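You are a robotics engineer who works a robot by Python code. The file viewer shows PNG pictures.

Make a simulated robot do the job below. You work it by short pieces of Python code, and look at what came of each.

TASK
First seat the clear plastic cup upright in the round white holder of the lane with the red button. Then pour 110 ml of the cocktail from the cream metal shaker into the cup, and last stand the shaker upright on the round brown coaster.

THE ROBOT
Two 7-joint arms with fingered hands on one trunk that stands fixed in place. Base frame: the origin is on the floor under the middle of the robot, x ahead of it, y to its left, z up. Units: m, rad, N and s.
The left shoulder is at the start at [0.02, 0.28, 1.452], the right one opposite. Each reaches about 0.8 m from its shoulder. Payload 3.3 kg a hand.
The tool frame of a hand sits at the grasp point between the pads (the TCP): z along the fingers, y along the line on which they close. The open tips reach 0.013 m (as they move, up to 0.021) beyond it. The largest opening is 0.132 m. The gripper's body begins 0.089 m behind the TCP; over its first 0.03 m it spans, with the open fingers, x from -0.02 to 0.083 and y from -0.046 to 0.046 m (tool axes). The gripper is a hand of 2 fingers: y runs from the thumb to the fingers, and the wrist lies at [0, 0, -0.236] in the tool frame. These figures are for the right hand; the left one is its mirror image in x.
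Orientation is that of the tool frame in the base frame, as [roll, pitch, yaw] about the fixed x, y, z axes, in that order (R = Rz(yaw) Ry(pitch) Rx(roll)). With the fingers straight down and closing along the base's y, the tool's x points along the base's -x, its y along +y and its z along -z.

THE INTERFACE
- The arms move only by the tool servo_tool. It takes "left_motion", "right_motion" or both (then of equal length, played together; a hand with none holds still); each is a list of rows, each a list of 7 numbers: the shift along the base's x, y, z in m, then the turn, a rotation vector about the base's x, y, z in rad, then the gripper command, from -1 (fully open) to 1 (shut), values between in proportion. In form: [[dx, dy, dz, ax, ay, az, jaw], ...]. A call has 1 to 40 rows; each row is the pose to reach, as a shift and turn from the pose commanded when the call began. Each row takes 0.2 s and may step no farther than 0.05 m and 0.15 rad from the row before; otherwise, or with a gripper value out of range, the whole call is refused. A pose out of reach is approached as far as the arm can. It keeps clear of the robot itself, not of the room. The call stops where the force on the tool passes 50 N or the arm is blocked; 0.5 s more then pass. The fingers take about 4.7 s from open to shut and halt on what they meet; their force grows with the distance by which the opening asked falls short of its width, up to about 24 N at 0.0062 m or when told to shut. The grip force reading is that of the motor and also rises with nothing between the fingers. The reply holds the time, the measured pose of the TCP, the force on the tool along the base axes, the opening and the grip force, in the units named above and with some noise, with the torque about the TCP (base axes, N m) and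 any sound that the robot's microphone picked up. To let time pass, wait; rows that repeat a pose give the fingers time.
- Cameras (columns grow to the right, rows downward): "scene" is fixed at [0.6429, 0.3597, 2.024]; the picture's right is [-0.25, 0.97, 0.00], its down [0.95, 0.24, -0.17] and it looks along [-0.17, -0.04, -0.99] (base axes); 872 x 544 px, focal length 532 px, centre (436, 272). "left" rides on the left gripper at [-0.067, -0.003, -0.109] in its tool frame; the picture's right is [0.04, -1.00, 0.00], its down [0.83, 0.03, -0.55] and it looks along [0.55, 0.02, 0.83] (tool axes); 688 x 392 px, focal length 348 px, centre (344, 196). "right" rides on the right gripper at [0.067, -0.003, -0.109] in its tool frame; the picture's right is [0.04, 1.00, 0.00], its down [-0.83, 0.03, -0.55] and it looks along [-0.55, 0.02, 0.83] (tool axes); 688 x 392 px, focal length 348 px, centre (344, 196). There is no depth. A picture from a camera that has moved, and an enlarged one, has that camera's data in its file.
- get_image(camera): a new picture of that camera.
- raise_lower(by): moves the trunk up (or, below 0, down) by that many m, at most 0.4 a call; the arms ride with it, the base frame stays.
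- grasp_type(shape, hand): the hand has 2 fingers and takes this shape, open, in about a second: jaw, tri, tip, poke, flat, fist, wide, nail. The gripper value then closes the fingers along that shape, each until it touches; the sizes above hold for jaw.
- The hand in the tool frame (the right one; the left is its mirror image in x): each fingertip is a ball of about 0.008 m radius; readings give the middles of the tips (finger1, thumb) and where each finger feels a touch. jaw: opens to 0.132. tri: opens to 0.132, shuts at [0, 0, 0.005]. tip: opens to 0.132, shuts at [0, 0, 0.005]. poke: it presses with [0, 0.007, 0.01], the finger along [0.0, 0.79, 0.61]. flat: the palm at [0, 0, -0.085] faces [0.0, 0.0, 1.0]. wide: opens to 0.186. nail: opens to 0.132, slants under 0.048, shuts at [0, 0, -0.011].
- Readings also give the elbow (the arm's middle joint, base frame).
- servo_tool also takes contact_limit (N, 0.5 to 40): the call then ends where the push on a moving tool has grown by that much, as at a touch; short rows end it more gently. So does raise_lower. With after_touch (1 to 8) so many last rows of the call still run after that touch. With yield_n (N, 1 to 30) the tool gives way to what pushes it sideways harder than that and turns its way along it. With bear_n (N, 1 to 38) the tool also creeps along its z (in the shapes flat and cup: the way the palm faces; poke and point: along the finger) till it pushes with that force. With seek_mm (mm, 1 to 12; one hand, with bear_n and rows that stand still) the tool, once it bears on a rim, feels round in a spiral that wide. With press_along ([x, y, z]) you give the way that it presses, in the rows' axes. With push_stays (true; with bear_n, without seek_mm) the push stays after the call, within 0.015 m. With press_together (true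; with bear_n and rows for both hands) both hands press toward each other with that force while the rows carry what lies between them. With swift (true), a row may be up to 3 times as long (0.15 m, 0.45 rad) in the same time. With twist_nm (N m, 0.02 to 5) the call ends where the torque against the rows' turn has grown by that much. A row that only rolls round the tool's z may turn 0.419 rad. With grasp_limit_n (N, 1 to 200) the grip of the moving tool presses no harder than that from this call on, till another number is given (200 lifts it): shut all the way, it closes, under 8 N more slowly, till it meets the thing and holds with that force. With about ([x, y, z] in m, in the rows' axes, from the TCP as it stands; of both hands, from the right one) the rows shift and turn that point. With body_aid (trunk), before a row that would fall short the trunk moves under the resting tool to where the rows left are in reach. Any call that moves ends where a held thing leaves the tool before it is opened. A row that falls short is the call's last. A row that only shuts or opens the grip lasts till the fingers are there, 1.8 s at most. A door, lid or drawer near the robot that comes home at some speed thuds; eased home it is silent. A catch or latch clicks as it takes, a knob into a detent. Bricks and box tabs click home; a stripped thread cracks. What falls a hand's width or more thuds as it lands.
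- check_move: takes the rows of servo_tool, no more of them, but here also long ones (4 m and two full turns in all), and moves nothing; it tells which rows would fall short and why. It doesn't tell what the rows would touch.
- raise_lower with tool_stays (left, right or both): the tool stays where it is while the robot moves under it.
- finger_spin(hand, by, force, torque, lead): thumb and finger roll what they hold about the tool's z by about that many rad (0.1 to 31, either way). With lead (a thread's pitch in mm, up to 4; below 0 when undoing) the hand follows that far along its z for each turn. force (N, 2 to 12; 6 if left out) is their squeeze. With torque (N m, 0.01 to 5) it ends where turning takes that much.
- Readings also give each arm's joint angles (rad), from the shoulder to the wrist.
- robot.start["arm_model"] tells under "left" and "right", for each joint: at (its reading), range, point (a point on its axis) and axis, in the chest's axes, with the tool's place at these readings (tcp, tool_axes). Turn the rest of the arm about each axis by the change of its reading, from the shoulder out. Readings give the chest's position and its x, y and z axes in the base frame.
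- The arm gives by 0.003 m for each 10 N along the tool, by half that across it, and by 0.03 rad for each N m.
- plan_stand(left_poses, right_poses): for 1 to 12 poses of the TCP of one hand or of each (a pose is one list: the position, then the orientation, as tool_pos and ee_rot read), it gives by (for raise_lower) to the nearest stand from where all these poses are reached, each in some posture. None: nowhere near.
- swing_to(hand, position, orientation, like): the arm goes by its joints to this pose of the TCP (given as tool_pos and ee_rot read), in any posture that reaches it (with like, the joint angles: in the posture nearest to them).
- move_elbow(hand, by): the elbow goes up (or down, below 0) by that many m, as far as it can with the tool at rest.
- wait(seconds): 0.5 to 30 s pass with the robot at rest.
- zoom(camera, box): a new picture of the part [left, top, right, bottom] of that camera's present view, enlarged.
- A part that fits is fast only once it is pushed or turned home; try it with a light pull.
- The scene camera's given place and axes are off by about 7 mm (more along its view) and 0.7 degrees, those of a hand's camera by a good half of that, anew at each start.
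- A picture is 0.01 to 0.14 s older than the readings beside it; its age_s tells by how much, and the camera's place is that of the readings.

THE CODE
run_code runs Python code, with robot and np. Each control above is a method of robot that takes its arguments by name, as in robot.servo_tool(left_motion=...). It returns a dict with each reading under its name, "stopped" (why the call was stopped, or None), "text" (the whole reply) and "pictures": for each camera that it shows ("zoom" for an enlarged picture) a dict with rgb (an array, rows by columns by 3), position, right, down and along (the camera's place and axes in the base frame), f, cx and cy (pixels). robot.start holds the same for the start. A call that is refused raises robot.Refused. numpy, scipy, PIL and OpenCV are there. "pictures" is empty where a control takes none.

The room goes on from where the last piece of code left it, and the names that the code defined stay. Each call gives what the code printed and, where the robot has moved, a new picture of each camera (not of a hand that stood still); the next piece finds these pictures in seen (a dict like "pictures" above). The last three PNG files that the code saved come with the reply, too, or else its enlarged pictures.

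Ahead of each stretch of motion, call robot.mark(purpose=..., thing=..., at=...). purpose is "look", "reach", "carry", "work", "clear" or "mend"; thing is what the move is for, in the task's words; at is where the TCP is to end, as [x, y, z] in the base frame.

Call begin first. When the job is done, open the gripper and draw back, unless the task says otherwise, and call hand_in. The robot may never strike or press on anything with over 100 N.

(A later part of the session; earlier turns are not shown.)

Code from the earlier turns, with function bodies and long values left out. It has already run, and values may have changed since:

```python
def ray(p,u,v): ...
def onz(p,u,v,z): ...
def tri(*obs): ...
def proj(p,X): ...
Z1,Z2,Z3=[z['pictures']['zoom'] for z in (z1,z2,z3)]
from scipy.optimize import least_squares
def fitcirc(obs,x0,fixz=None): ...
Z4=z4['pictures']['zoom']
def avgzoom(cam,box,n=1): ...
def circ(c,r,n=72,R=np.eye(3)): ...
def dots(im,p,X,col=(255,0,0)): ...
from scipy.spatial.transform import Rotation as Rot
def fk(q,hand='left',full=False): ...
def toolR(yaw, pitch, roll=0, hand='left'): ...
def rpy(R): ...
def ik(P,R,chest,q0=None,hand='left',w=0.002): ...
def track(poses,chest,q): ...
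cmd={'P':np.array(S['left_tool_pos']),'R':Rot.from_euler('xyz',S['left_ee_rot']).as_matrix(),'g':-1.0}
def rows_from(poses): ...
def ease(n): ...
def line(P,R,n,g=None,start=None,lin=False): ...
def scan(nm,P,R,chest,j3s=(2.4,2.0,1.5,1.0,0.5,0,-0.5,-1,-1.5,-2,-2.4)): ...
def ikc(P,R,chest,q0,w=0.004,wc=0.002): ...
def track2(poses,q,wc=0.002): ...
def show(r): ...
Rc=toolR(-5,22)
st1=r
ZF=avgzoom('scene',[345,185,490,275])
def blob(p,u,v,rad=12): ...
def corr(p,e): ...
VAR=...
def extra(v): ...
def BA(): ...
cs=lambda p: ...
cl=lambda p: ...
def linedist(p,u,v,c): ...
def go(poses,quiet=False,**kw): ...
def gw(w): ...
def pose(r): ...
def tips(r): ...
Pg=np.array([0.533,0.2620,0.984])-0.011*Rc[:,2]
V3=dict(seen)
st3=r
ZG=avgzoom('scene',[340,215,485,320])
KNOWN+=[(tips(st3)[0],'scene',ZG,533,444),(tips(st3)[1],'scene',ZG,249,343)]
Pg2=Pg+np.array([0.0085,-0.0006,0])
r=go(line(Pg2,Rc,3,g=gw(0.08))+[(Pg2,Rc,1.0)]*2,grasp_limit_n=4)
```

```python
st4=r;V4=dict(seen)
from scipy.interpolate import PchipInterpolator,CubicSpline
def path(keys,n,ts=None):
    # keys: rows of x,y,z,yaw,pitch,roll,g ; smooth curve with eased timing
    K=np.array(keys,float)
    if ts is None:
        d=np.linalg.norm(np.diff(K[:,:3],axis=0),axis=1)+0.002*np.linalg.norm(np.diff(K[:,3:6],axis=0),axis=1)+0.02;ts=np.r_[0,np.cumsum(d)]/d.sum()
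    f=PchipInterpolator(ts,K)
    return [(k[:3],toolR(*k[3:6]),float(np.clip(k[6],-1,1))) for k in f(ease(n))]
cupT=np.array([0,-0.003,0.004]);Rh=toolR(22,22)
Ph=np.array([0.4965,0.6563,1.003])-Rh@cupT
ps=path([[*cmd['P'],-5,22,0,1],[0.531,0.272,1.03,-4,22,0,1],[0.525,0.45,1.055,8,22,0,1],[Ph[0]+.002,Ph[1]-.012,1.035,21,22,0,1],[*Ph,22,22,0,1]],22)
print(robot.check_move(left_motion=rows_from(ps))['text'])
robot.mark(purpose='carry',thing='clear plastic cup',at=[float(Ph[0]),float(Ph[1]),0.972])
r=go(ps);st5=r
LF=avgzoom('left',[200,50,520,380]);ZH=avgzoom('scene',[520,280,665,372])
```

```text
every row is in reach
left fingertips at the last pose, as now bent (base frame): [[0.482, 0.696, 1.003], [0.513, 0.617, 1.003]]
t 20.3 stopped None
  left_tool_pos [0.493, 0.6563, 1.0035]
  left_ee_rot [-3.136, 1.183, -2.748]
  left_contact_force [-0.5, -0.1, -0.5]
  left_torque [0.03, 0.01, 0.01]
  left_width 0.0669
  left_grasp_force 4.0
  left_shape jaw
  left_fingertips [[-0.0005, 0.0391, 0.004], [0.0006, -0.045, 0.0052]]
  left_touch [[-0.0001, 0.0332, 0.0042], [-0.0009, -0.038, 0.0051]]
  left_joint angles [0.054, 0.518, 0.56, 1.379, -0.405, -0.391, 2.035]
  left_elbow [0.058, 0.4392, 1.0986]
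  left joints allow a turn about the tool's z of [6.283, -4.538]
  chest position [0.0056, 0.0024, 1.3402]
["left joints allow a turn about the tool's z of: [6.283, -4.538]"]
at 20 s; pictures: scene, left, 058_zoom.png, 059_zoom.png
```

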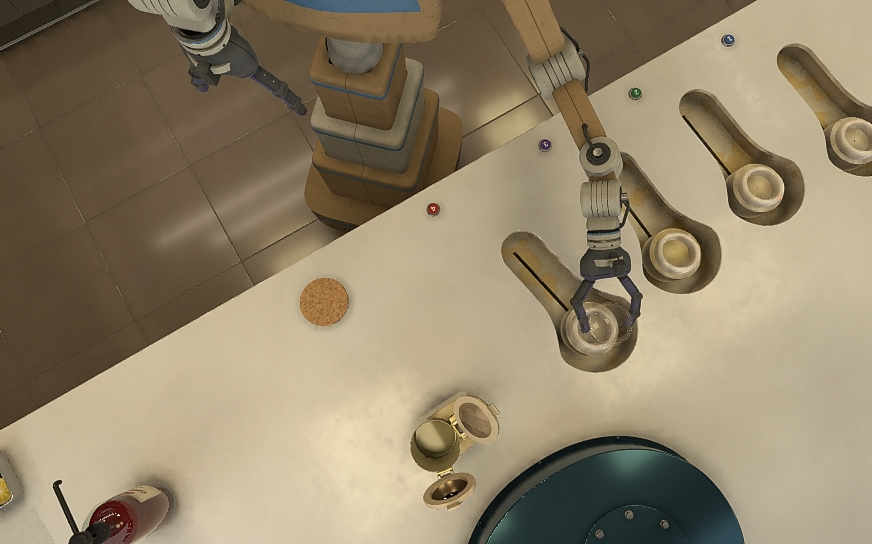

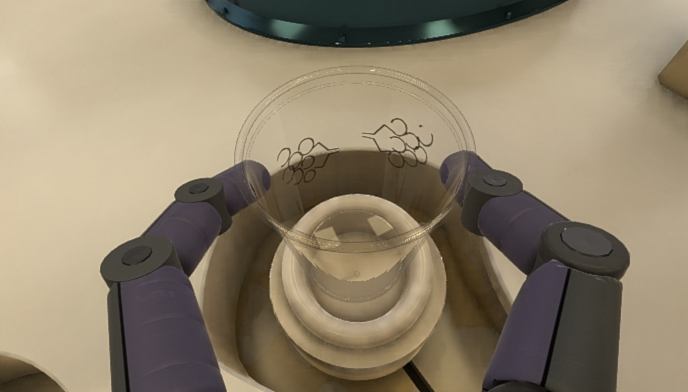

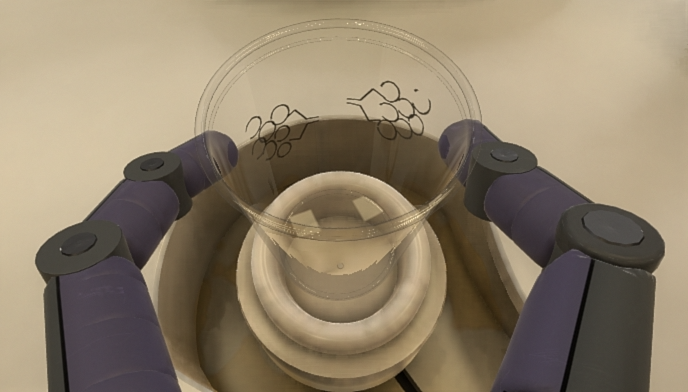

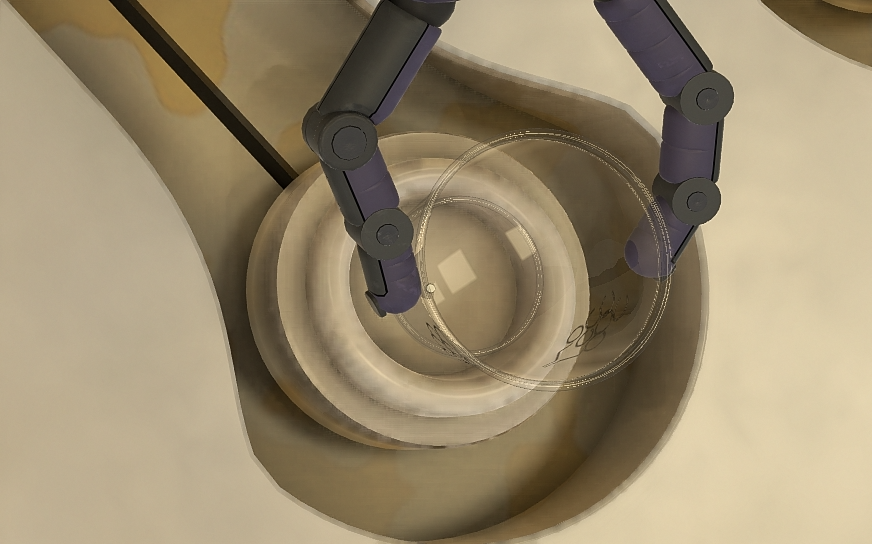

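```python
V5=dict(seen)
LG=avgzoom('left',[270,190,450,345])
print('dot',tri((cs(ZH),431,289),(cl(LF),340,266)))
print('cup bottom scene',fitcirc([(cs(ZH),[(543,277),(466,197),(466,356),(398,316)])],[.49,.65,.93,.027],fixz=0.9191+0.0133))
print('cup bottom left',fitcirc([(cl(V5['left']),[(308,256),(403,256),(356,209),(356,302)])],[.49,.65,.93,.027],fixz=0.9191+0.0133))
print('rim',fitcirc([(cs(ZH),[(416,260),(675,260),(545,131),(545,391)]),(cl(LF),[(195,128),(482,128),(338,19),(338,241)])],[.49,.65,1.02,.04]))
```

```text
dot (array([0.496 , 0.6565, 0.8985]), [0.0012571330939402004, 0.001257133093940175])
cup bottom scene (array([0.4934, 0.6589, 0.9324, 0.0272]), np.float64(0.00012695513224935534))
cup bottom left (array([0.4953, 0.6558, 0.9324, 0.0273]), np.float64(0.0008788518320517434))
rim (array([0.4945, 0.6564, 1.0234, 0.041 ]), np.float64(0.0015101187080613782))
at 20 s; pictures: 061_zoom.png
```

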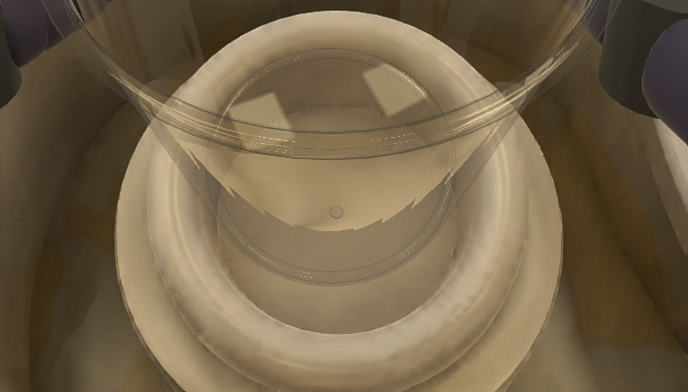

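```python
Pa=Ph+[0.0015,0,-0.012];Pb=Ph+[0.0015,0,-0.026];Pc=Ph+[0.0015,0,-0.037]
ps=line(Pa,Rh,3,lin=True)+line(Pb,Rh,4,start=(Pa,Rh,1),lin=True)+line(Pc,Rh,8,start=(Pb,Rh,1),lin=True)
r=go(ps,contact_limit=2.0);st6=r
ZH2=avgzoom('scene',[520,280,665,372]);LG2=avgzoom('left',[220,50,490,340])
```

```text
t 23.5 stopped None
  left_tool_pos [0.493, 0.6571, 0.9687]
  left_ee_rot [-3.13, 1.183, -2.746]
  left_contact_force [0.4, 0.3, 0.9]
  left_torque [-0.01, -0.01, 0.03]
  left_width 0.0669
  left_grasp_force 4.0
  left_shape jaw
  left_fingertips [[-0.0005, 0.0391, 0.004], [0.0006, -0.045, 0.0052]]
  left_touch [[0.0005, 0.0325, 0.0044], [-0.0011, -0.0375, 0.0056]]
  left_joint angles [0.079, 0.497, 0.527, 1.237, -0.353, -0.276, 1.96]
  left_elbow [0.0646, 0.4319, 1.0962]
  left joints allow a turn about the tool's z of [6.283, -4.363]
  chest position [0.0054, 0.0022, 1.3403]
["left joints allow a turn about the tool's z of: [6.283, -4.363]"]
at 24 s; pictures: scene, left, 063_zoom.png, 064_zoom.png
```

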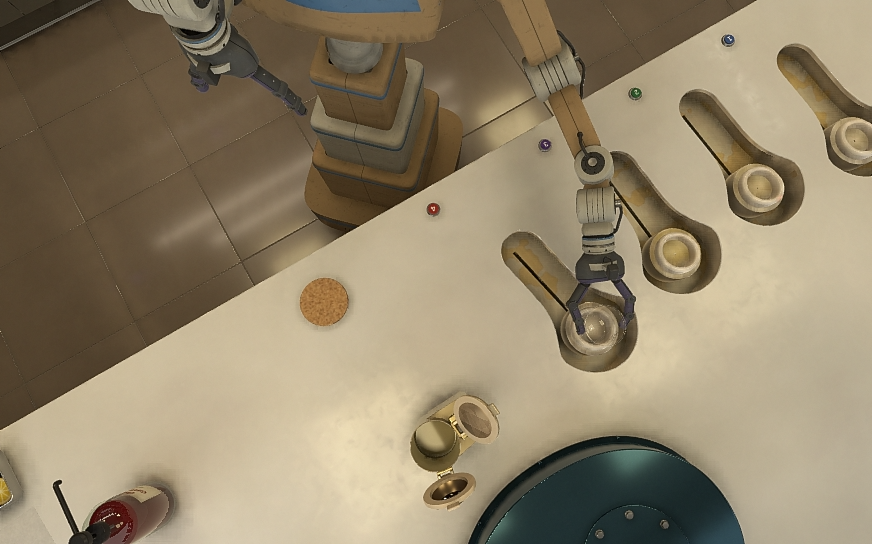

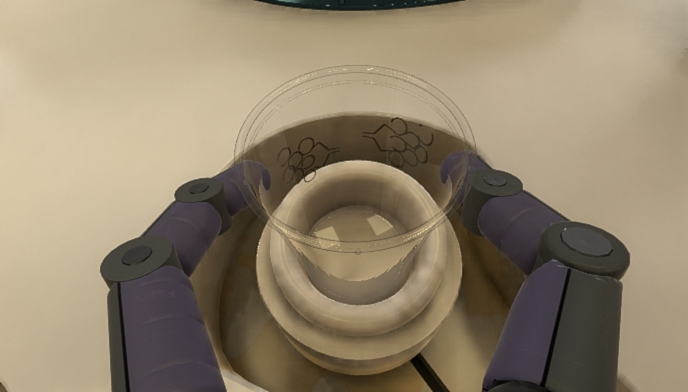

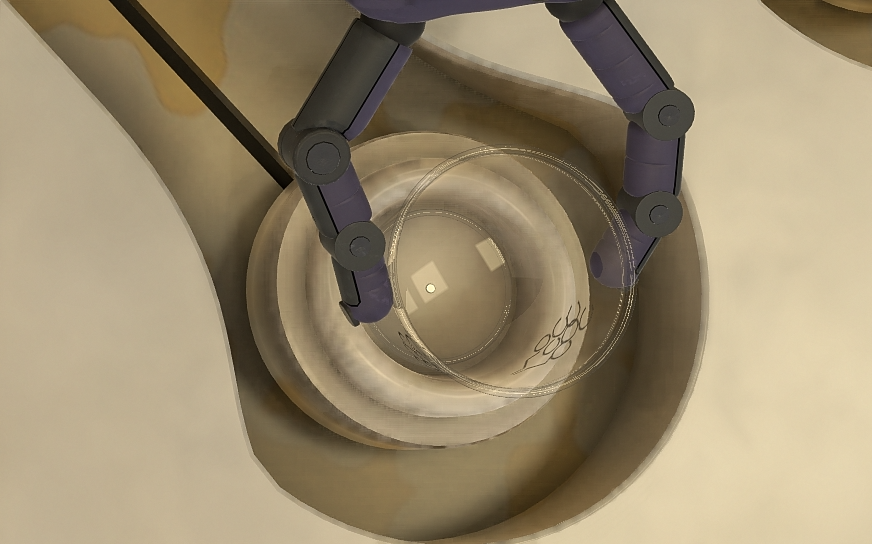

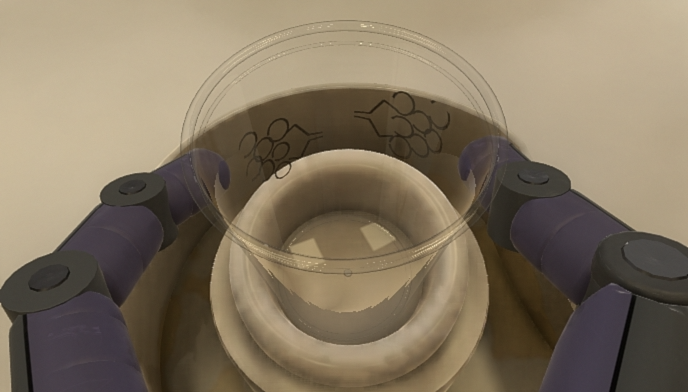

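```python
ps=line(Pc+[0.0005,0,-0.004],Rh,4,lin=True)
r=go(ps+[ps[-1]]*2,contact_limit=2.0);st6=r
```

```text
t 25.1 stopped stopped in row 6 (left hand): the force on the tool changed by as much as was asked; the commanded pose now lies on the row's line, as far along as the tool got
  left_tool_pos [0.4941, 0.6585, 0.9645]
  left_ee_rot [-3.135, 1.183, -2.746]
  left_contact_force [0.4, -0.1, 1.1]
  left_mean force [-0.21, -0.12, 2.46]
  left_torque [-0.01, -0.03, 0.04]
  left_width 0.0657
  left_grasp_force 3.7
  left_shape jaw
  left_fingertips [[-0.0001, 0.0382, 0.0048], [-0.0001, -0.0444, 0.0059]]
  left_touch [[-0.0002, 0.032, 0.0055], [-0.0006, -0.0372, 0.0046]]
  left_joint angles [0.087, 0.496, 0.522, 1.218, -0.347, -0.265, 1.951]
  left_elbow [0.068, 0.4311, 1.0973]
  left joints allow a turn about the tool's z of [6.283, -4.189]
  chest position [0.0053, 0.0022, 1.3403]
["left joints allow a turn about the tool's z of: [6.283, -4.189]", "stopped in row 6 (left hand): the force on the tool changed by as much as was asked; the commanded pose now lies on the row's line, as far along as the tool got"]
at 25 s; pictures: scene, left
```

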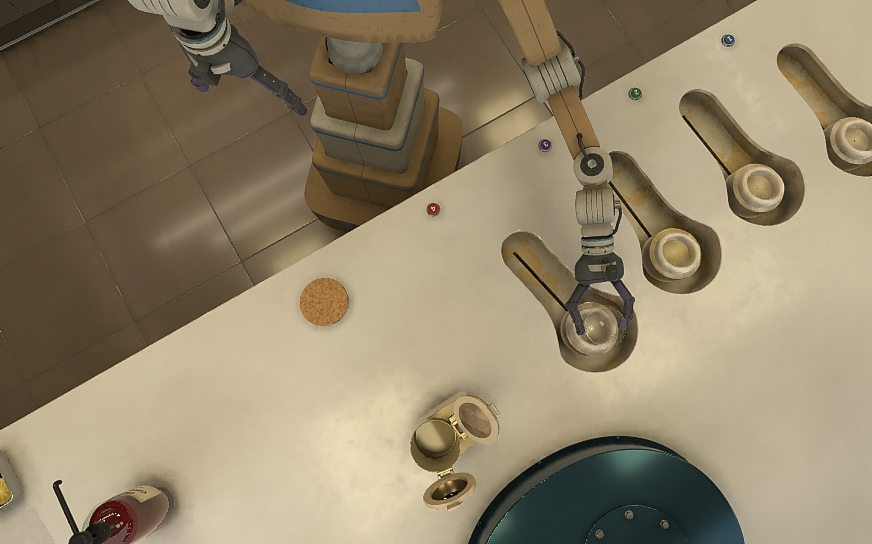

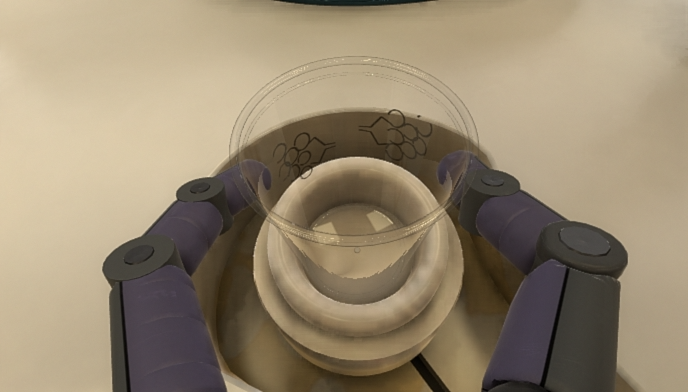

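```python
def intool(p,u,v,st,x=-0.0105):
    P,R=pose(st);o,d=ray(p,u,v);o=R.T@(o-P);d=R.T@d;return o+d*(x-o[0])/d[0]
for nm,p,st,pts in(('open',ZF,st1,[(656,370),(652,245),(600,58),(171,202),(247,109)]),('.096',ZG,st3,[(565,402),(585,315),(543,180),(256,292),(274,206),(390,134)]),('.067',ZH,st5,[(697,201),(707,98),(387,234),(349,145)])):
    print(nm,[np.round(intool(cs(p),u,v,st)[1:],4) for u,v in pts])
C=VAR['srim'][:2].copy();ub=np.array([np.cos(np.radians(139.8)),np.sin(np.radians(139.8))])
qs=np.array([1.44,0.5,-0.5,0.25,-0.6,0.3,2.3])
# longest shoulder-wrist distance
from scipy.optimize import minimize
f=lambda x:-np.linalg.norm((lambda p:p[5]-p[1])(fk(np.r_[1.4,.4,0,x[0],x[1],0,0],full=True)[2]))
for j5 in(-1.2,-0.9,-0.6,-0.3,0):
    s=minimize(lambda x:f([x[0],j5]),[.3]);print(j5,s.x,-s.fun)
for cz in(1.14,1.10,1.07):
  for pitch in(8,14):
    out=[]
    for s_ in(0.025,0.035,0.045,0.055):
        best=None
        for yaw in range(-8,-36,-1):
            R=toolR(yaw,pitch);P=np.r_[C+s_*ub,1.022]-0.005*R[:,2]
            q,e=ik(P,R,np.array([0.005,0.002,cz]),qs,w=0.0005)
            if e<0.0008:best=yaw
            else:break
        out.append(best)
    print(cz,pitch,out)
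```

```text
open [array([ 0.0707, -0.0176]), array([ 0.0588, -0.0497]), array([ 0.0296, -0.0929]), array([-0.0708, -0.0179]), array([-0.058, -0.049])]
.096 [array([ 0.0646, -0.0173]), array([ 0.0612, -0.0512]), array([ 0.0308, -0.0939]), array([-0.0581, -0.0178]), array([-0.0611, -0.0513]), array([-0.0279, -0.0914])]
.067 [array([ 0.0535, -0.0152]), array([ 0.0582, -0.0488]), array([-0.0466, -0.0185]), array([-0.0567, -0.0496])]
-1.2 [0.2221] 0.5222150288407107
-0.9 [0.2126] 0.5391116862898011
-0.6 [0.2061] 0.5520339175372014
-0.3 [0.2023] 0.5601269795153313
0 [0.2011] 0.5628814304810124
1.14 8 [-19, -13, -12, -11]
1.14 14 [-19, -20, -22, -23]
1.1 8 [-21, -22, -23, -16]
1.1 14 [-19, -21, -22, -24]
1.07 8 [-21, -10, -24, -25]
1.07 14 [-19, -21, -22, -23]
at 25 s; pictures: none, as the robot has not moved
```

```python
p0=cmd['P'].copy()
Ppg=np.r_[C+0.15*ub,1.045+0.21]
ps1=[(p0,cmd['R'],gw(0.108))]
ps2=path([[*p0,22,22,0,gw(.108)],[p0[0]-0.004,p0[1]-0.002,1.02,22,22,0,-1],[0.52,0.625,1.13,10,18,55,-1],[*Ppg,-28,12,180,-1]],39,ts=[0,.1,.42,1])
rows=np.array(rows_from(ps1+ps2))
print(max((Rot.from_rotvec(rows[i+1,3:6])*Rot.from_rotvec(rows[i,3:6]).inv()).magnitude() for i in range(len(rows)-1)))
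print(robot.check_move(left_motion=rows.tolist())['text'])
```

```text
0.16654900241973103
every row is in reach
left fingertips at the last pose, as now bent (base frame): [[0.652, 0.452, 1.254], [0.691, 0.525, 1.254]]
at 25 s; pictures: scene
```

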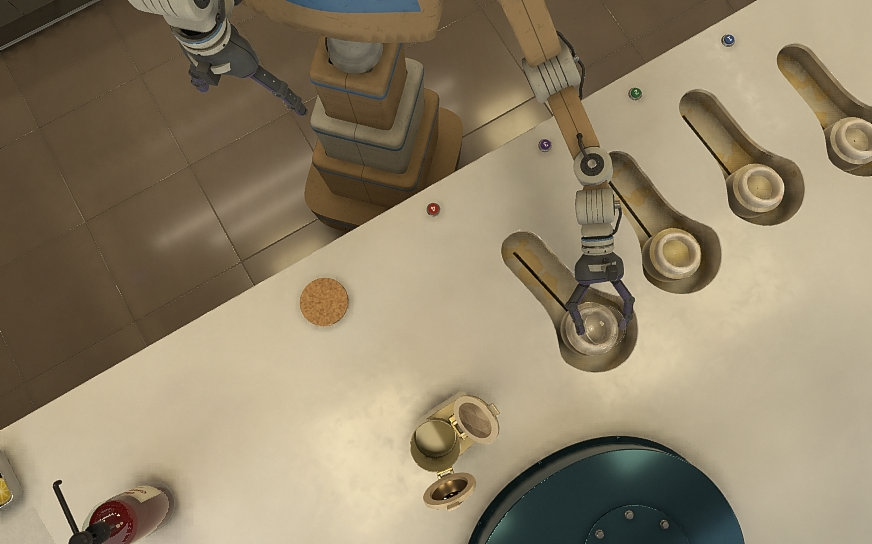

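```python
def maxstep(ps):
    rows=np.array([[0]*7]+rows_from(ps))
    return np.linalg.norm(np.diff(rows[:,:3],axis=0),axis=1).max(),max((Rot.from_rotvec(rows[i+1,3:6])*Rot.from_rotvec(rows[i,3:6]).inv()).magnitude() for i in range(len(rows)-1))
def trap(n,a=0.2):
    t=(np.arange(n)+.5)/n;v=np.minimum(1,np.minimum(t,1-t)/a);return np.cumsum(v)/v.sum()
def path2(keys,n,ts,a=0.2):
    f=PchipInterpolator(ts,np.array(keys,float))
    return [(k[:3],toolR(*k[3:6]),float(np.clip(k[6],-1,1))) for k in f(trap(n,a))]
robot.mark(purpose='clear',thing='clear plastic cup',at=[float(p0[0]),float(p0[1]),1.035])
pu=np.array([p0[0]-0.002,p0[1]-0.002,1.035])
r=go([(p0,cmd['R'],gw(0.108))]+line(pu,Rh,6,g=-1,start=(p0,cmd['R'],gw(.108))),quiet=True);print(r['stopped'],r['left_width']);st7=r
LH=avgzoom('left',[235,150,475,385])
ps=path2([[*pu,22,22,0,-1],[0.555,0.595,1.185,-2,17,88,-1],[*Ppg,-28,12,180,-1]],30,[0,.5,1])
print(maxstep(ps));t=robot.check_move(left_motion=rows_from(ps))['text'];print(t)
if r['stopped'] is None and t.startswith('every'):
    robot.mark(purpose='reach',thing='cream metal shaker',at=[0.755,0.42,1.022])
    r=go(ps);st8=r
```

```text
None 0.1314
(np.float64(0.0156674123814017), 0.1489326375536782)
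every row is in reach
left fingertips at the last pose, as now bent (base frame): [[0.635, 0.421, 1.254], [0.705, 0.552, 1.254]]
t 34.4 stopped None
  left_tool_pos [0.668, 0.4909, 1.2544]
  left_ee_rot [-3.139, -1.362, -0.49]
  left_contact_force [0.5, 0.5, -1.2]
  left_torque [0.0, 0.0, -0.01]
  left_width 0.1315
  left_grasp_force 0.1
  left_shape jaw
  left_fingertips [[0.0, 0.0743, 0.0057], [-0.0002, -0.0753, 0.005]]
  left_joint angles [1.454, 0.887, -1.114, 0.546, -0.707, 0.646, -0.642]
  left_elbow [0.2256, 0.4902, 1.3292]
  left joints allow a turn about the tool's z of [3.84, -3.84]
  chest position [0.005, 0.0031, 1.3406]
["left joints allow a turn about the tool's z of: [3.84, -3.84]"]
at 34 s; pictures: scene, left, 071_zoom.png
```

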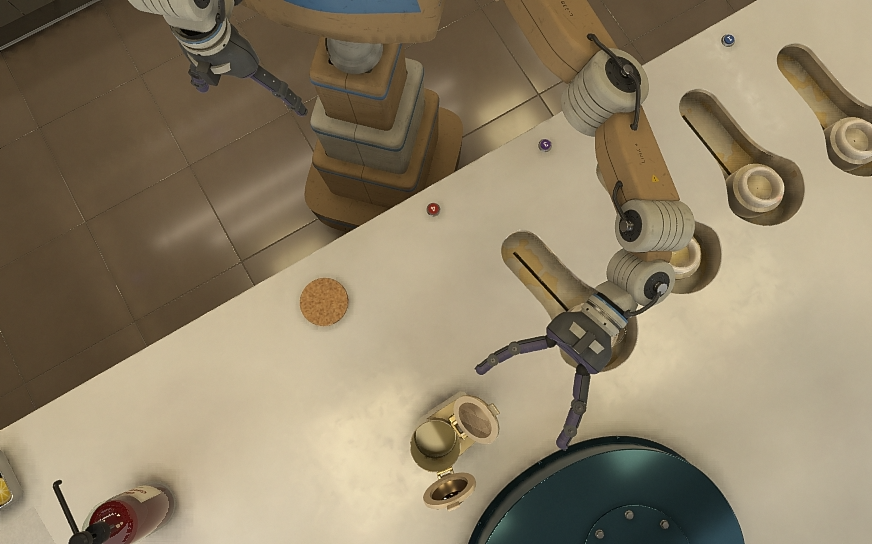

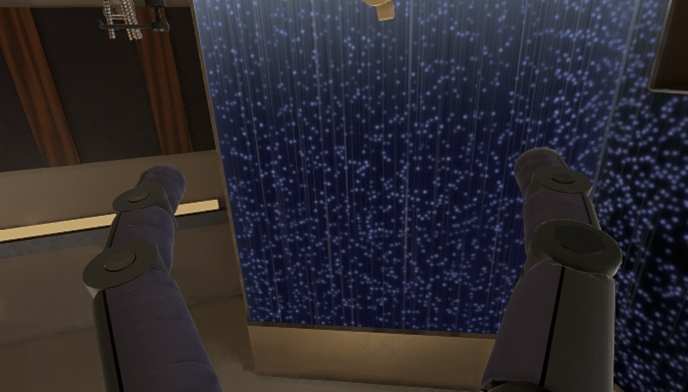

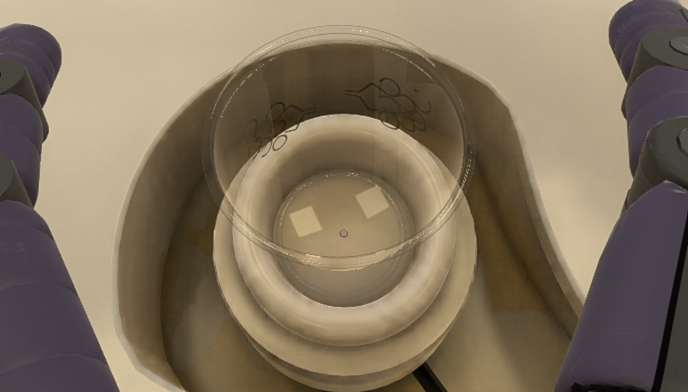

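```python
V8=dict(seen)
print('strainer tab',tri((cs(Z1),412,498),(cl(V8['left']),387,19)))
r=robot.raise_lower(by=-0.21);show(r);st9=r
cmd['P']=cmd['P']+[0,0,-0.21]
ZI=avgzoom('scene',[395,300,655,520])
```

```text
strainer tab (array([0.8437, 0.4375, 1.1845]), [0.00046338268069340787, 0.00046338268069348755])
t 37.6 stopped None
  left_tool_pos [0.6675, 0.4909, 1.0459]
  left_ee_rot [-3.141, -1.363, -0.483]
  left_contact_force [-0.1, 0.9, 0.1]
  left_torque [-0.02, 0.02, 0.02]
  left_width 0.1315
  left_grasp_force 0.0
  left_shape jaw
  left_fingertips [[0.0, 0.0743, 0.0057], [-0.0002, -0.0753, 0.005]]
  left_joint angles [1.447, 0.977, -1.131, 0.735, -0.611, 0.604, -0.518]
  left_elbow [0.2149, 0.5065, 1.1127]
  chest position [0.0147, 0.0027, 1.1307]
at 38 s; pictures: scene, right, left, 076_zoom.png
```

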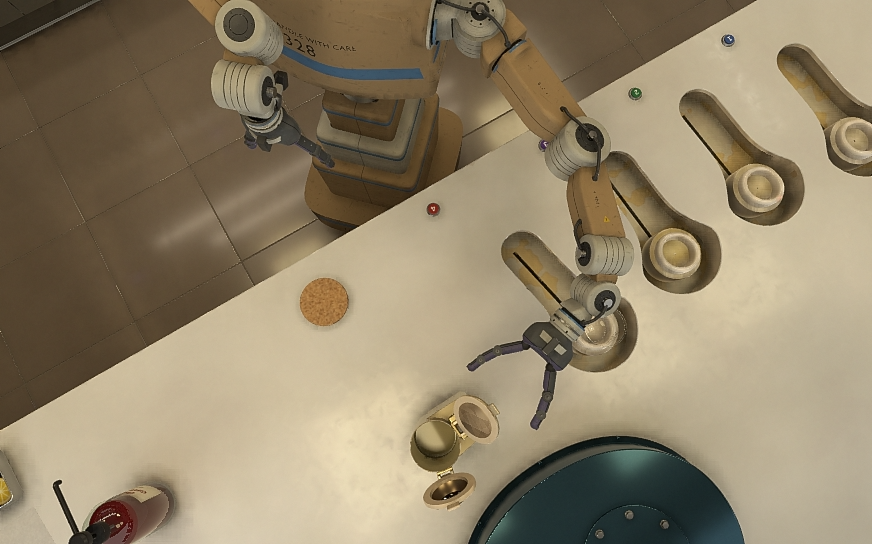

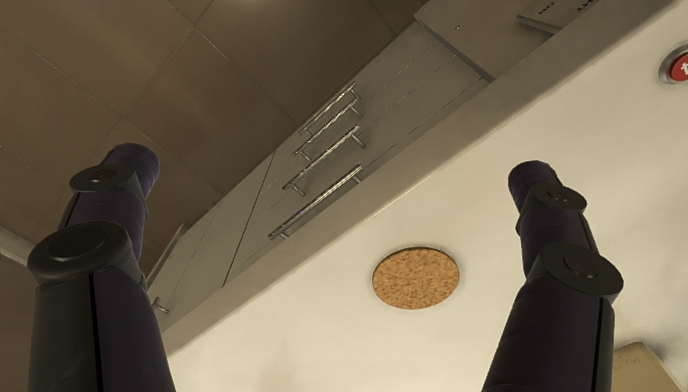

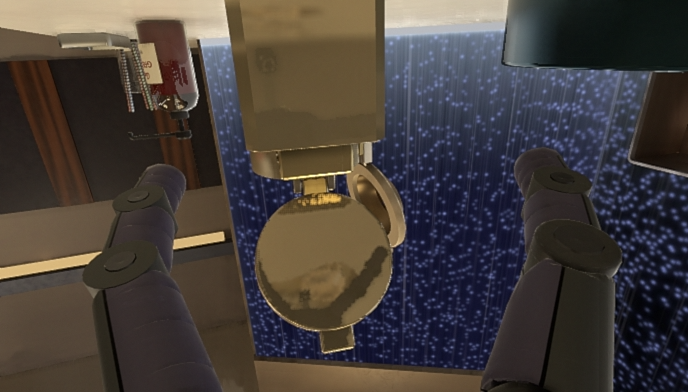

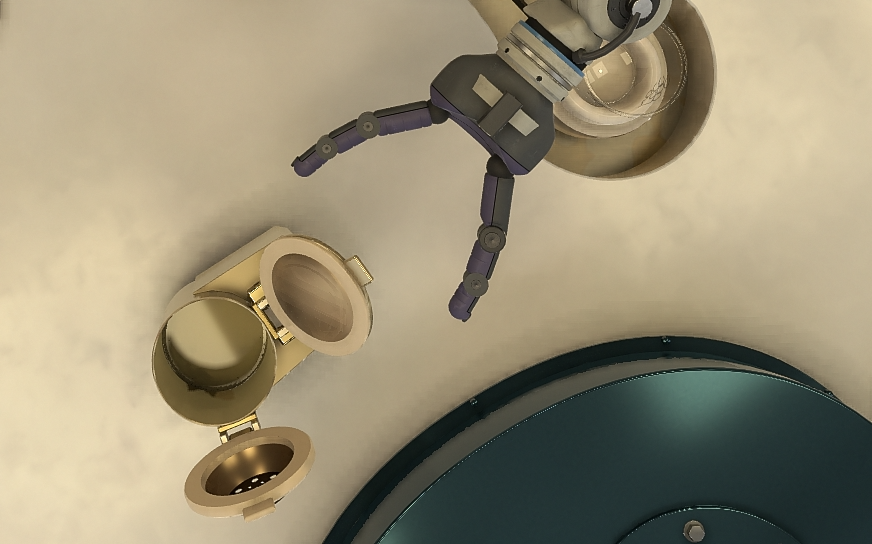

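```python
V9=dict(seen)
nb=np.array([ub[1],-ub[0]])  # left of the hand, about 50 deg
def sw(X): return np.round([(X[:2]-C)@ub,(X[:2]-C)@nb,X[2]],4)
L9=cl(V9['left'])
for nm,s_,w_ in(('r1',.0873,-.0379),('r2',.0946,-.031),('l2',.0946,.031),('l1',.0873,.0379),('l0',.022,.042)):
    print(nm,proj(L9,np.r_[C+s_*ub+w_*nb,1.0415]))
for X in([0.7443,0.3672,0],[.6895,.4198,0],[.6885,.4295,0],[.728,.477,0],[.7384,.4777,0],[.7912,.4386,0]):print(sw(np.array(X)))
x,e=tri((cs(Z4),668,140),(L9,338,351));print('lid tab',sw(x),e)
print('teal',onz(cs(ZI),400,465,.917),onz(cs(ZI),500,385,.917),onz(cs(ZI),660,337,.917),fitcirc([(cs(ZI),[(400,457),(500,382),(660,336),(800,372),(325,535)])],[.95,.8,.9,.28],fixz=.92))
for s_ in(0.025,0.035):
  for pitch in(10,13):
    for yaw in(-22,-24,-26,-28):
        R=toolR(yaw,pitch,180);P=np.r_[C+s_*ub+0.005*nb,1.022]-0.005*R[:,2]
        print(s_,pitch,yaw,robot.check_move(left_motion=rows_from(line(P,R,14)))['text'].split('\n')[0][:170])
LI=avgzoom('left',[200,110,440,245])
```

```text
r1 [246.7042 146.145 ]
r2 [260.064  148.1393]
l2 [377.2136 137.6121]
l1 [385.0892 133.9351]
l0 [362.017  116.3928]
[ 0.0116 -0.0427  0.    ]
[ 0.0874 -0.0379  0.    ]
[ 0.0944 -0.0312  0.    ]
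[0.0949 0.0306 0.    ]
[0.0874 0.0379 0.    ]
[0.0218 0.0421 0.    ]
lid tab [ 0.1186 -0.0012  1.1604] [1.9239107215915887e-05, 1.923910721590287e-05]
teal [0.8443 0.5611 0.917 ] [0.7648 0.6251 0.917 ] [0.6964 0.7423 0.917 ] (array([1.0132, 0.8243, 0.92  , 0.3227]), np.float64(0.0057814806789409645))
0.025 10 -22 every row is in reach
0.025 10 -24 left hand would fall short: row 13, 14 (row 13: the arm is stretched; short by 0.006 m and 0.0 rad; the last pose is in reach with the trunk moved by -0.05 m; with body_a
0.025 10 -26 left hand would fall short: row 11, 12, 13, 14 (row 11: the arm is stretched; short by 0.01 m and 0.0 rad; the last pose is in reach with the trunk moved by -0.1 m; with 
0.025 10 -28 left hand would fall short: row 10, 11, 12, 13, 14 (row 10: the arm is stretched; short by 0.012 m and 0.0 rad; no clear posture reaches the last pose from here; it does 
0.025 13 -22 every row is in reach
0.025 13 -24 left hand would fall short: row 12, 13, 14 (row 12: the arm is stretched; short by 0.004 m and 0.0 rad; the last pose is in reach with the trunk moved by -0.05 m; with bo
0.025 13 -26 left hand would fall short: row 11, 12, 13, 14 (row 11: the arm is stretched; short by 0.01 m and 0.0 rad; the last pose is in reach with the trunk moved by -0.1 m; with 
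0.025 13 -28 left hand would fall short: row 10, 11, 12, 13, 14 (row 10: the arm is stretched; short by 0.012 m and 0.0 rad; no clear posture reaches the last pose from here; it does 
0.035 10 -22 every row is in reach
0.035 10 -24 every row is in reach
0.035 10 -26 left hand would fall short: row 12, 13, 14 (row 12: the arm is stretched; short by 0.008 m and 0.0 rad; the last pose is in reach with the trunk moved by -0.05 m; with bo
0.035 10 -28 left hand would fall short: row 10, 11, 12, 13, 14 (row 10: the arm is stretched; short by 0.007 m and 0.0 rad; the last pose is in reach with the trunk moved by -0.1 m; 
0.035 13 -22 every row is in reach
0.035 13 -24 every row is in reach
0.035 13 -26 left hand would fall short: row 12, 13, 14 (row 12: the arm is stretched; short by 0.008 m and 0.0 rad; the last pose is in reach with the trunk moved by -0.05 m; with bo
0.035 13 -28 left hand would fall short: row 10, 11, 12, 13, 14 (row 10: the arm is stretched; short by 0.007 m and 0.0 rad; no clear posture reaches the last pose from here; it does
at 38 s; pictures: scene, 094_zoom.png
```

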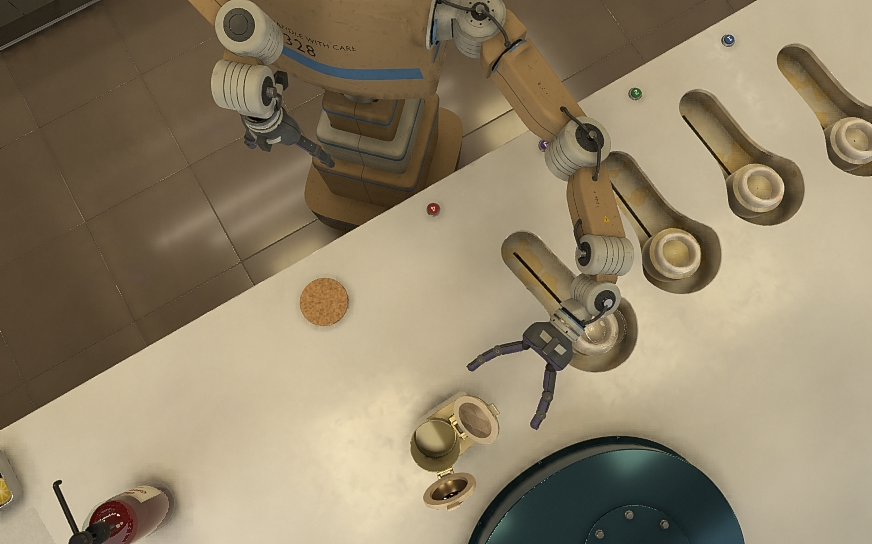

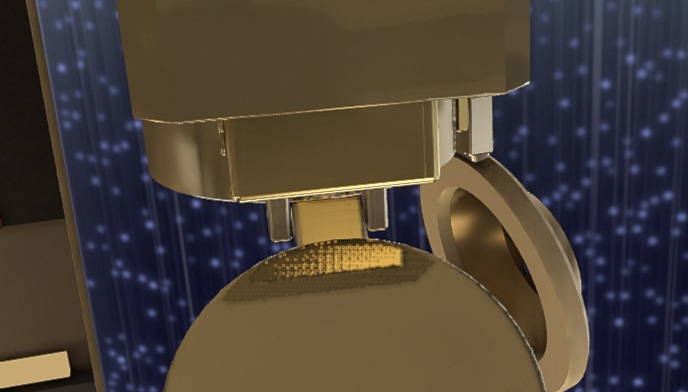

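```python
Rs=toolR(-23,11,180);Ps=np.r_[C+0.033*ub+0.004*nb,1.022]-0.005*Rs[:,2]
ps=line(Ps,Rs,14,g=gw(0.115))
print(robot.check_move(left_motion=rows_from(ps))['text'])
robot.mark(purpose='reach',thing='cream metal shaker',at=Ps.tolist())
r=go(ps);st10=r
print([sw(t) for t in tips(r)])
ZJ=avgzoom('scene',[385,365,570,480])
```

```text
every row is in reach
left fingertips at the last pose, as now bent (base frame): [[0.729, 0.348, 1.022], [0.787, 0.485, 1.022]]
t 41.0 stopped None
  left_tool_pos [0.7568, 0.4191, 1.0214]
  left_ee_rot [-3.118, -1.376, -0.423]
  left_contact_force [0.3, 0.0, 0.0]
  left_torque [-0.07, 0.0, 0.02]
  left_width 0.1156
  left_grasp_force 0.0
  left_shape jaw
  left_fingertips [[0.0, 0.0656, 0.0066], [0.0003, -0.0657, 0.0053]]
  left_joint angles [1.518, 0.529, -1.435, 0.223, -0.265, 0.67, -0.297]
  left_elbow [0.2953, 0.4009, 1.1121]
  left joints allow a turn about the tool's z of [3.316, -3.316]
  chest position [0.0143, 0.0018, 1.1316]
["left joints allow a turn about the tool's z of: [3.316, -3.316]"]
[array([ 0.0098, -0.0557,  1.0198]), array([0.05  , 0.0693, 1.021 ])]
at 41 s; pictures: scene, left, 098_zoom.png
```

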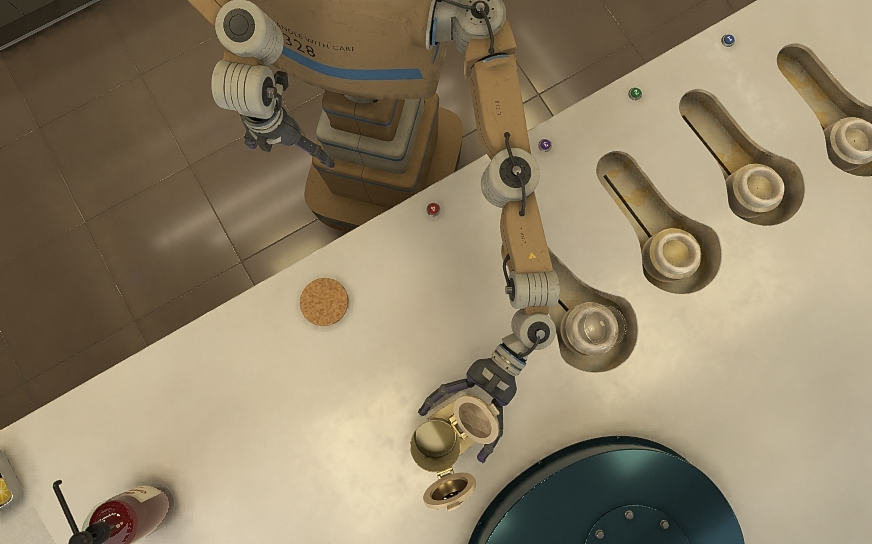

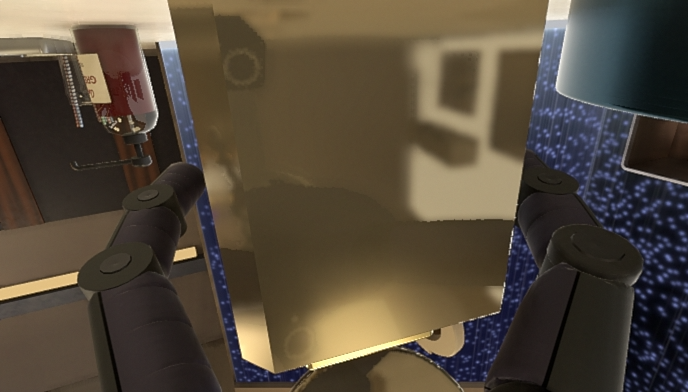

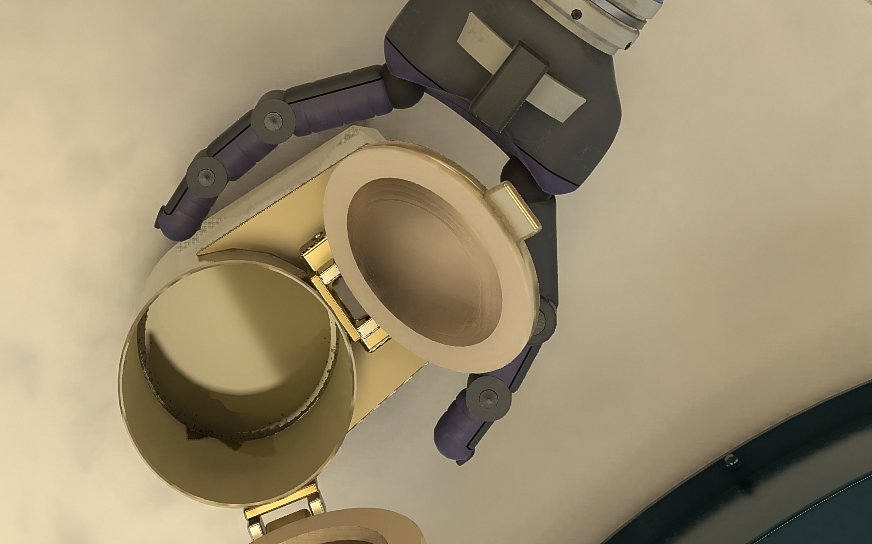

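```python
Rs=toolR(-24.5,11,180);Ps=Ps+0.004*ub-0.003*nb
ps=line(Ps,Rs,3,g=gw(0.1))+[(Ps,Rs,1.0)]*3
print(robot.check_move(left_motion=rows_from(ps))['text'])
r=go(ps,grasp_limit_n=200);st11=r
print([sw(t) for t in tips(r)])
ZK=avgzoom('scene',[385,365,570,480])
```

```text
Traceback (most recent call last):
  File "code33", line 2, in <module>
    Rs=toolR(-24.5,11,180);Ps=Ps+0.004*ub-0.003*nb
                              ~~^~~~~~~~~
ValueError: operands could not be broadcast together with shapes (3,) (2,)
at 41 s; pictures: none, as the robot has not moved
```

```python
Rs=toolR(-24.5,11,180);Ps=Ps+np.r_[0.004*ub-0.003*nb,0]
ps=line(Ps,Rs,3,g=gw(0.1))+[(Ps,Rs,1.0)]*3
print(robot.check_move(left_motion=rows_from(ps))['text'])
r=go(ps,grasp_limit_n=200);st11=r
print([sw(t) for t in tips(r)])
ZK=avgzoom('scene',[385,365,570,480])
```

```text
every row is in reach
left fingertips at the last pose, as now bent (base frame): [[0.726, 0.356, 1.022], [0.78, 0.476, 1.022]]
t 43.1 stopped None
  left_tool_pos [0.7509, 0.4198, 1.0225]
  left_ee_rot [3.139, -1.377, -0.423]
  left_contact_force [0.4, 1.0, 1.2]
  left_mean force [0.29, -0.08, 0.78]
  left_torque [-0.09, 0.04, -0.1]
  left_width 0.082
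  left_grasp_force 24.0
  left_shape jaw
  left_fingertips [[0.0002, 0.0484, 0.0055], [-0.0004, -0.0472, 0.0056]]
  left_touch [[0.0004, 0.0423, 0.0068], [0.0003, -0.041, 0.0043]]
  left_joint angles [1.517, 0.585, -1.422, 0.318, -0.284, 0.653, -0.302]
  left_elbow [0.2874, 0.4177, 1.1098]
  left joints allow a turn about the tool's z of [3.316, -3.316]
  chest position [0.0152, 0.0019, 1.1302]
["left joints allow a turn about the tool's z of: [3.316, -3.316]"]
[array([ 0.022 , -0.0434,  1.0217]), array([0.0481, 0.0486, 1.021 ])]
at 43 s; pictures: scene, left, 102_zoom.png
```

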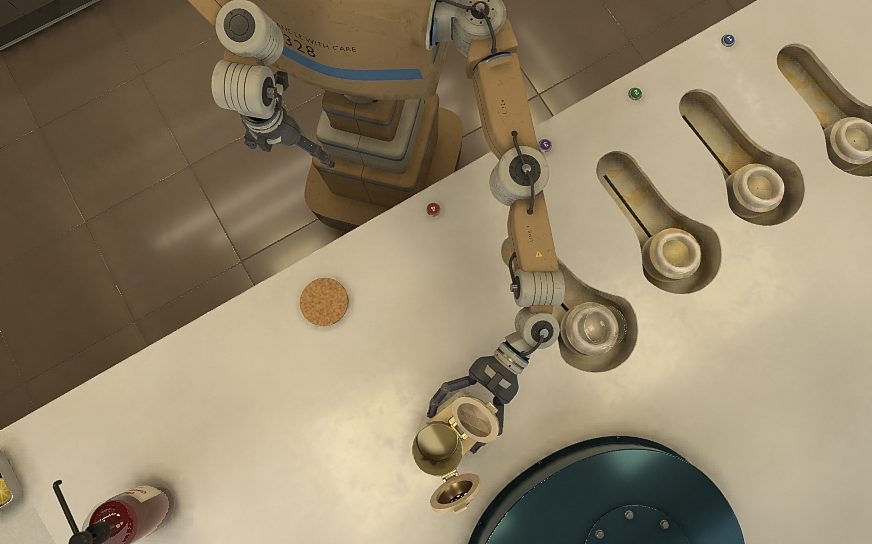

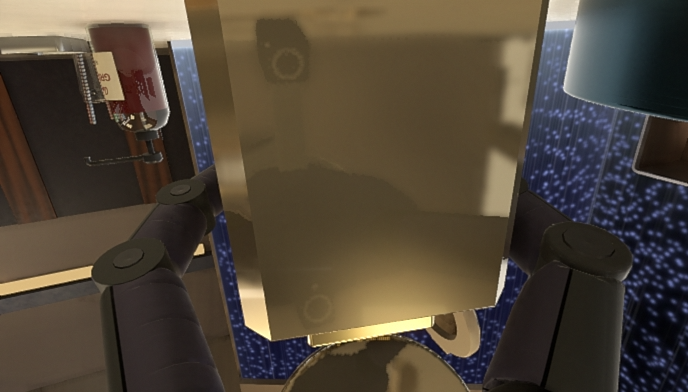

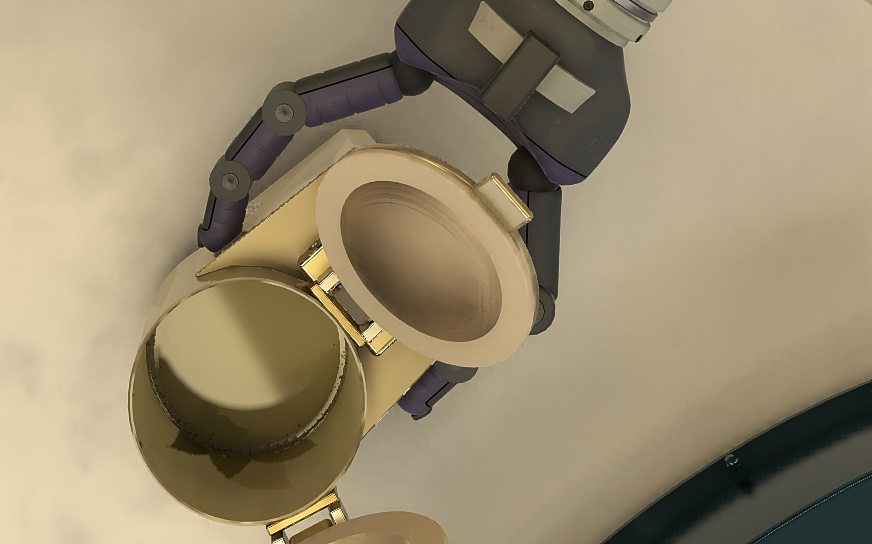

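```python
V11=dict(seen)
Pl=Ps+np.array([-0.008,0,0.03])
robot.mark(purpose='carry',thing='cream metal shaker',at=[0.45,0.72,1.1])
r=go(line(Pl,Rs,8)+[(Pl,Rs,1.0)]*4);st12=r
ZL=avgzoom('scene',[385,365,570,480])
```

```text
t 45.7 stopped None
  left_tool_pos [0.7426, 0.4198, 1.053]
  left_ee_rot [-3.135, -1.373, -0.429]
  left_contact_force [0.0, 0.4, -5.7]
  left_mean force [0.32, -0.06, -5.74]
  left_torque [0.05, 0.08, -0.01]
  left_width 0.0796
  left_grasp_force 24.0
  left_shape jaw
  left_fingertips [[0.0004, 0.047, 0.0065], [-0.0004, -0.0472, 0.0056]]
  left_touch [[-0.0001, 0.042, 0.0075], [-0.0002, -0.042, 0.0043]]
  left_joint angles [1.545, 0.721, -1.33, 0.59, -0.393, 0.49, -0.335]
  left_elbow [0.2667, 0.4557, 1.1185]
  left joints allow a turn about the tool's z of [3.84, -3.665]
  chest position [0.0162, 0.0027, 1.1305]
["left joints allow a turn about the tool's z of: [3.84, -3.665]"]
at 46 s; pictures: scene, left, 105_zoom.png
```

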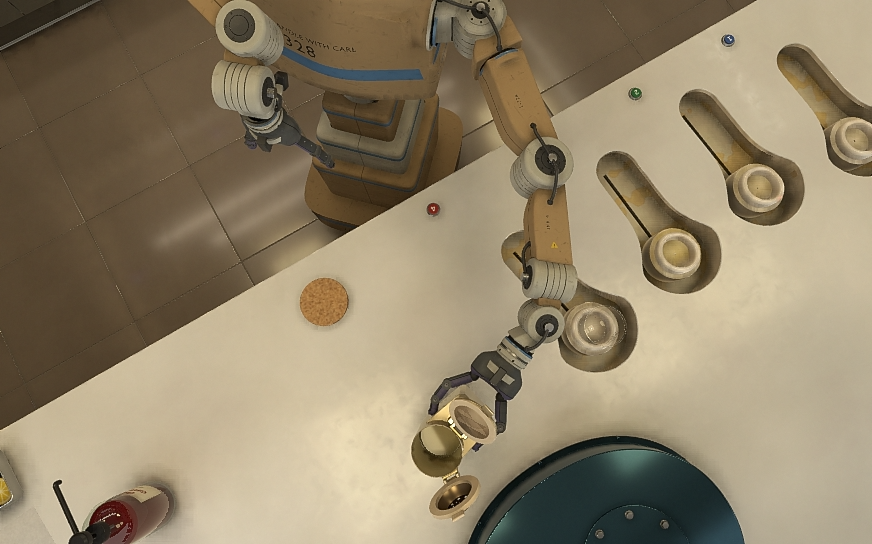

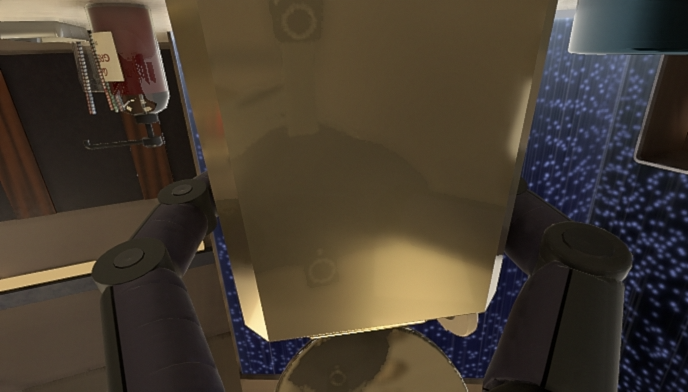

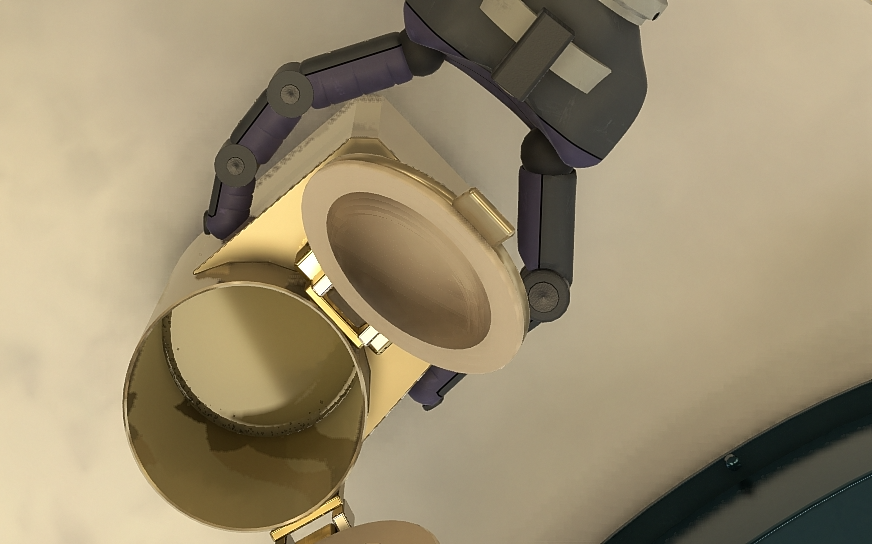

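```python
V12=dict(seen);ZT=0.9174
# shaker frame: x toward the block, y toward the pouring side (= -w), z up
Rsh0=np.array([[*ub,0],[*(-nb),0],[0,0,1]]).T;print(np.linalg.det(Rsh0))
tosh=lambda X:Rsh0.T@(np.array(X)-np.r_[C,ZT])
MP={'r0':[.0116,.0427,.124],'r1':[.0874,.0379,.124],'r2':[.0946,.031,.124],'l2':[.0946,-.031,.124],'l1':[.0874,-.0379,.124],
    'br0':[.0116,.0427,.001],'br1':[.0874,.0379,.001],'br2':[.0946,.031,.001],'l0':[.0116,-.0427,.124],'bl0':[.0116,-.0427,.001],'bl1':[.0874,-.0379,.001],'bl2':[.0946,-.031,.001],
    'tab':[.1186,.0012,.243],'stab':tosh([0.8437,0.4375,1.1845])}
MP={k:np.array(v) for k,v in MP.items()};HR=0.1588;RR=0.0432
print(MP['stab'])
def fitsh(pts,rims,P,R):
    def un(x): return P+x[:3],Rot.from_rotvec(x[3:]).as_matrix()@R
    def res(x):
        p,r=un(x);o=[]
        for n,cam,u,v in pts:
            X=p+r@MP[n];d=(X-cam['position'])@cam['along'];o+=list((proj(cam,X)-[u,v])/cam['f']*d)
        c=p+r@[0,0,HR]
        for cam,uv in rims:
            for u,v in uv:
                oo,d=ray(cam,u,v);X=circ(c,RR,720,r)-oo;o.append(np.linalg.norm(np.cross(X,d),axis=1).min())
        return np.array(o)
    s=least_squares(res,np.zeros(6),diff_step=None,x_scale=[.01]*3+[.1]*3);print('fit max res %.4f'%np.abs(s.fun).max());return un(s.x)
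c=cs(ZL);l=cl(V12['left'])
Psh,Rsh=fitsh([('r0',c,193,273),('tab',c,494,213),('br1',c,359,96),('br2',c,381,100),('r1',l,244,323),('r2',l,268,341),('l2',l,486,312),('stab',cs(V12['scene']),459,521)],
  [(c,[(123,406),(370,402),(247,281),(247,531)])],np.r_[C-[.02,0],ZT+.03],Rot.from_rotvec(0.17*np.array([.41,.91,0])).as_matrix()@Rot.from_euler('z',0.15).as_matrix()@Rsh0)
def inhand(st,Psh,Rsh):
    P,R=pose(st);return R.T@(Psh-P),R.T@Rsh
tP,tR=inhand(st12,Psh,Rsh)
print(Psh,'\n',Rsh,'tilt',np.degrees(np.arccos(Rsh[2,2])));print(tP,'\n',tR);print('tips in shaker',(tips(st12)-Psh)@Rsh)
```

```text
1.0
[-0.019  -0.0751  0.2671]
fit max res 0.0023
[0.7686 0.4029 0.9471] 
 [[-0.8424 -0.5298  0.0979]
 [ 0.5285 -0.8479 -0.0415]
 [ 0.105   0.0168  0.9943]] tilt 6.104289340559464
[-0.0978  0.0049  0.0508] 
 [[-0.0908 -0.0089  0.9958]
 [-0.1367  0.9906 -0.0036]
 [-0.9864 -0.1364 -0.0912]]
tips in shaker [[ 0.029   0.0469  0.1017]
 [ 0.0429 -0.0463  0.1013]]
at 46 s; pictures: none, as the robot has not moved
```

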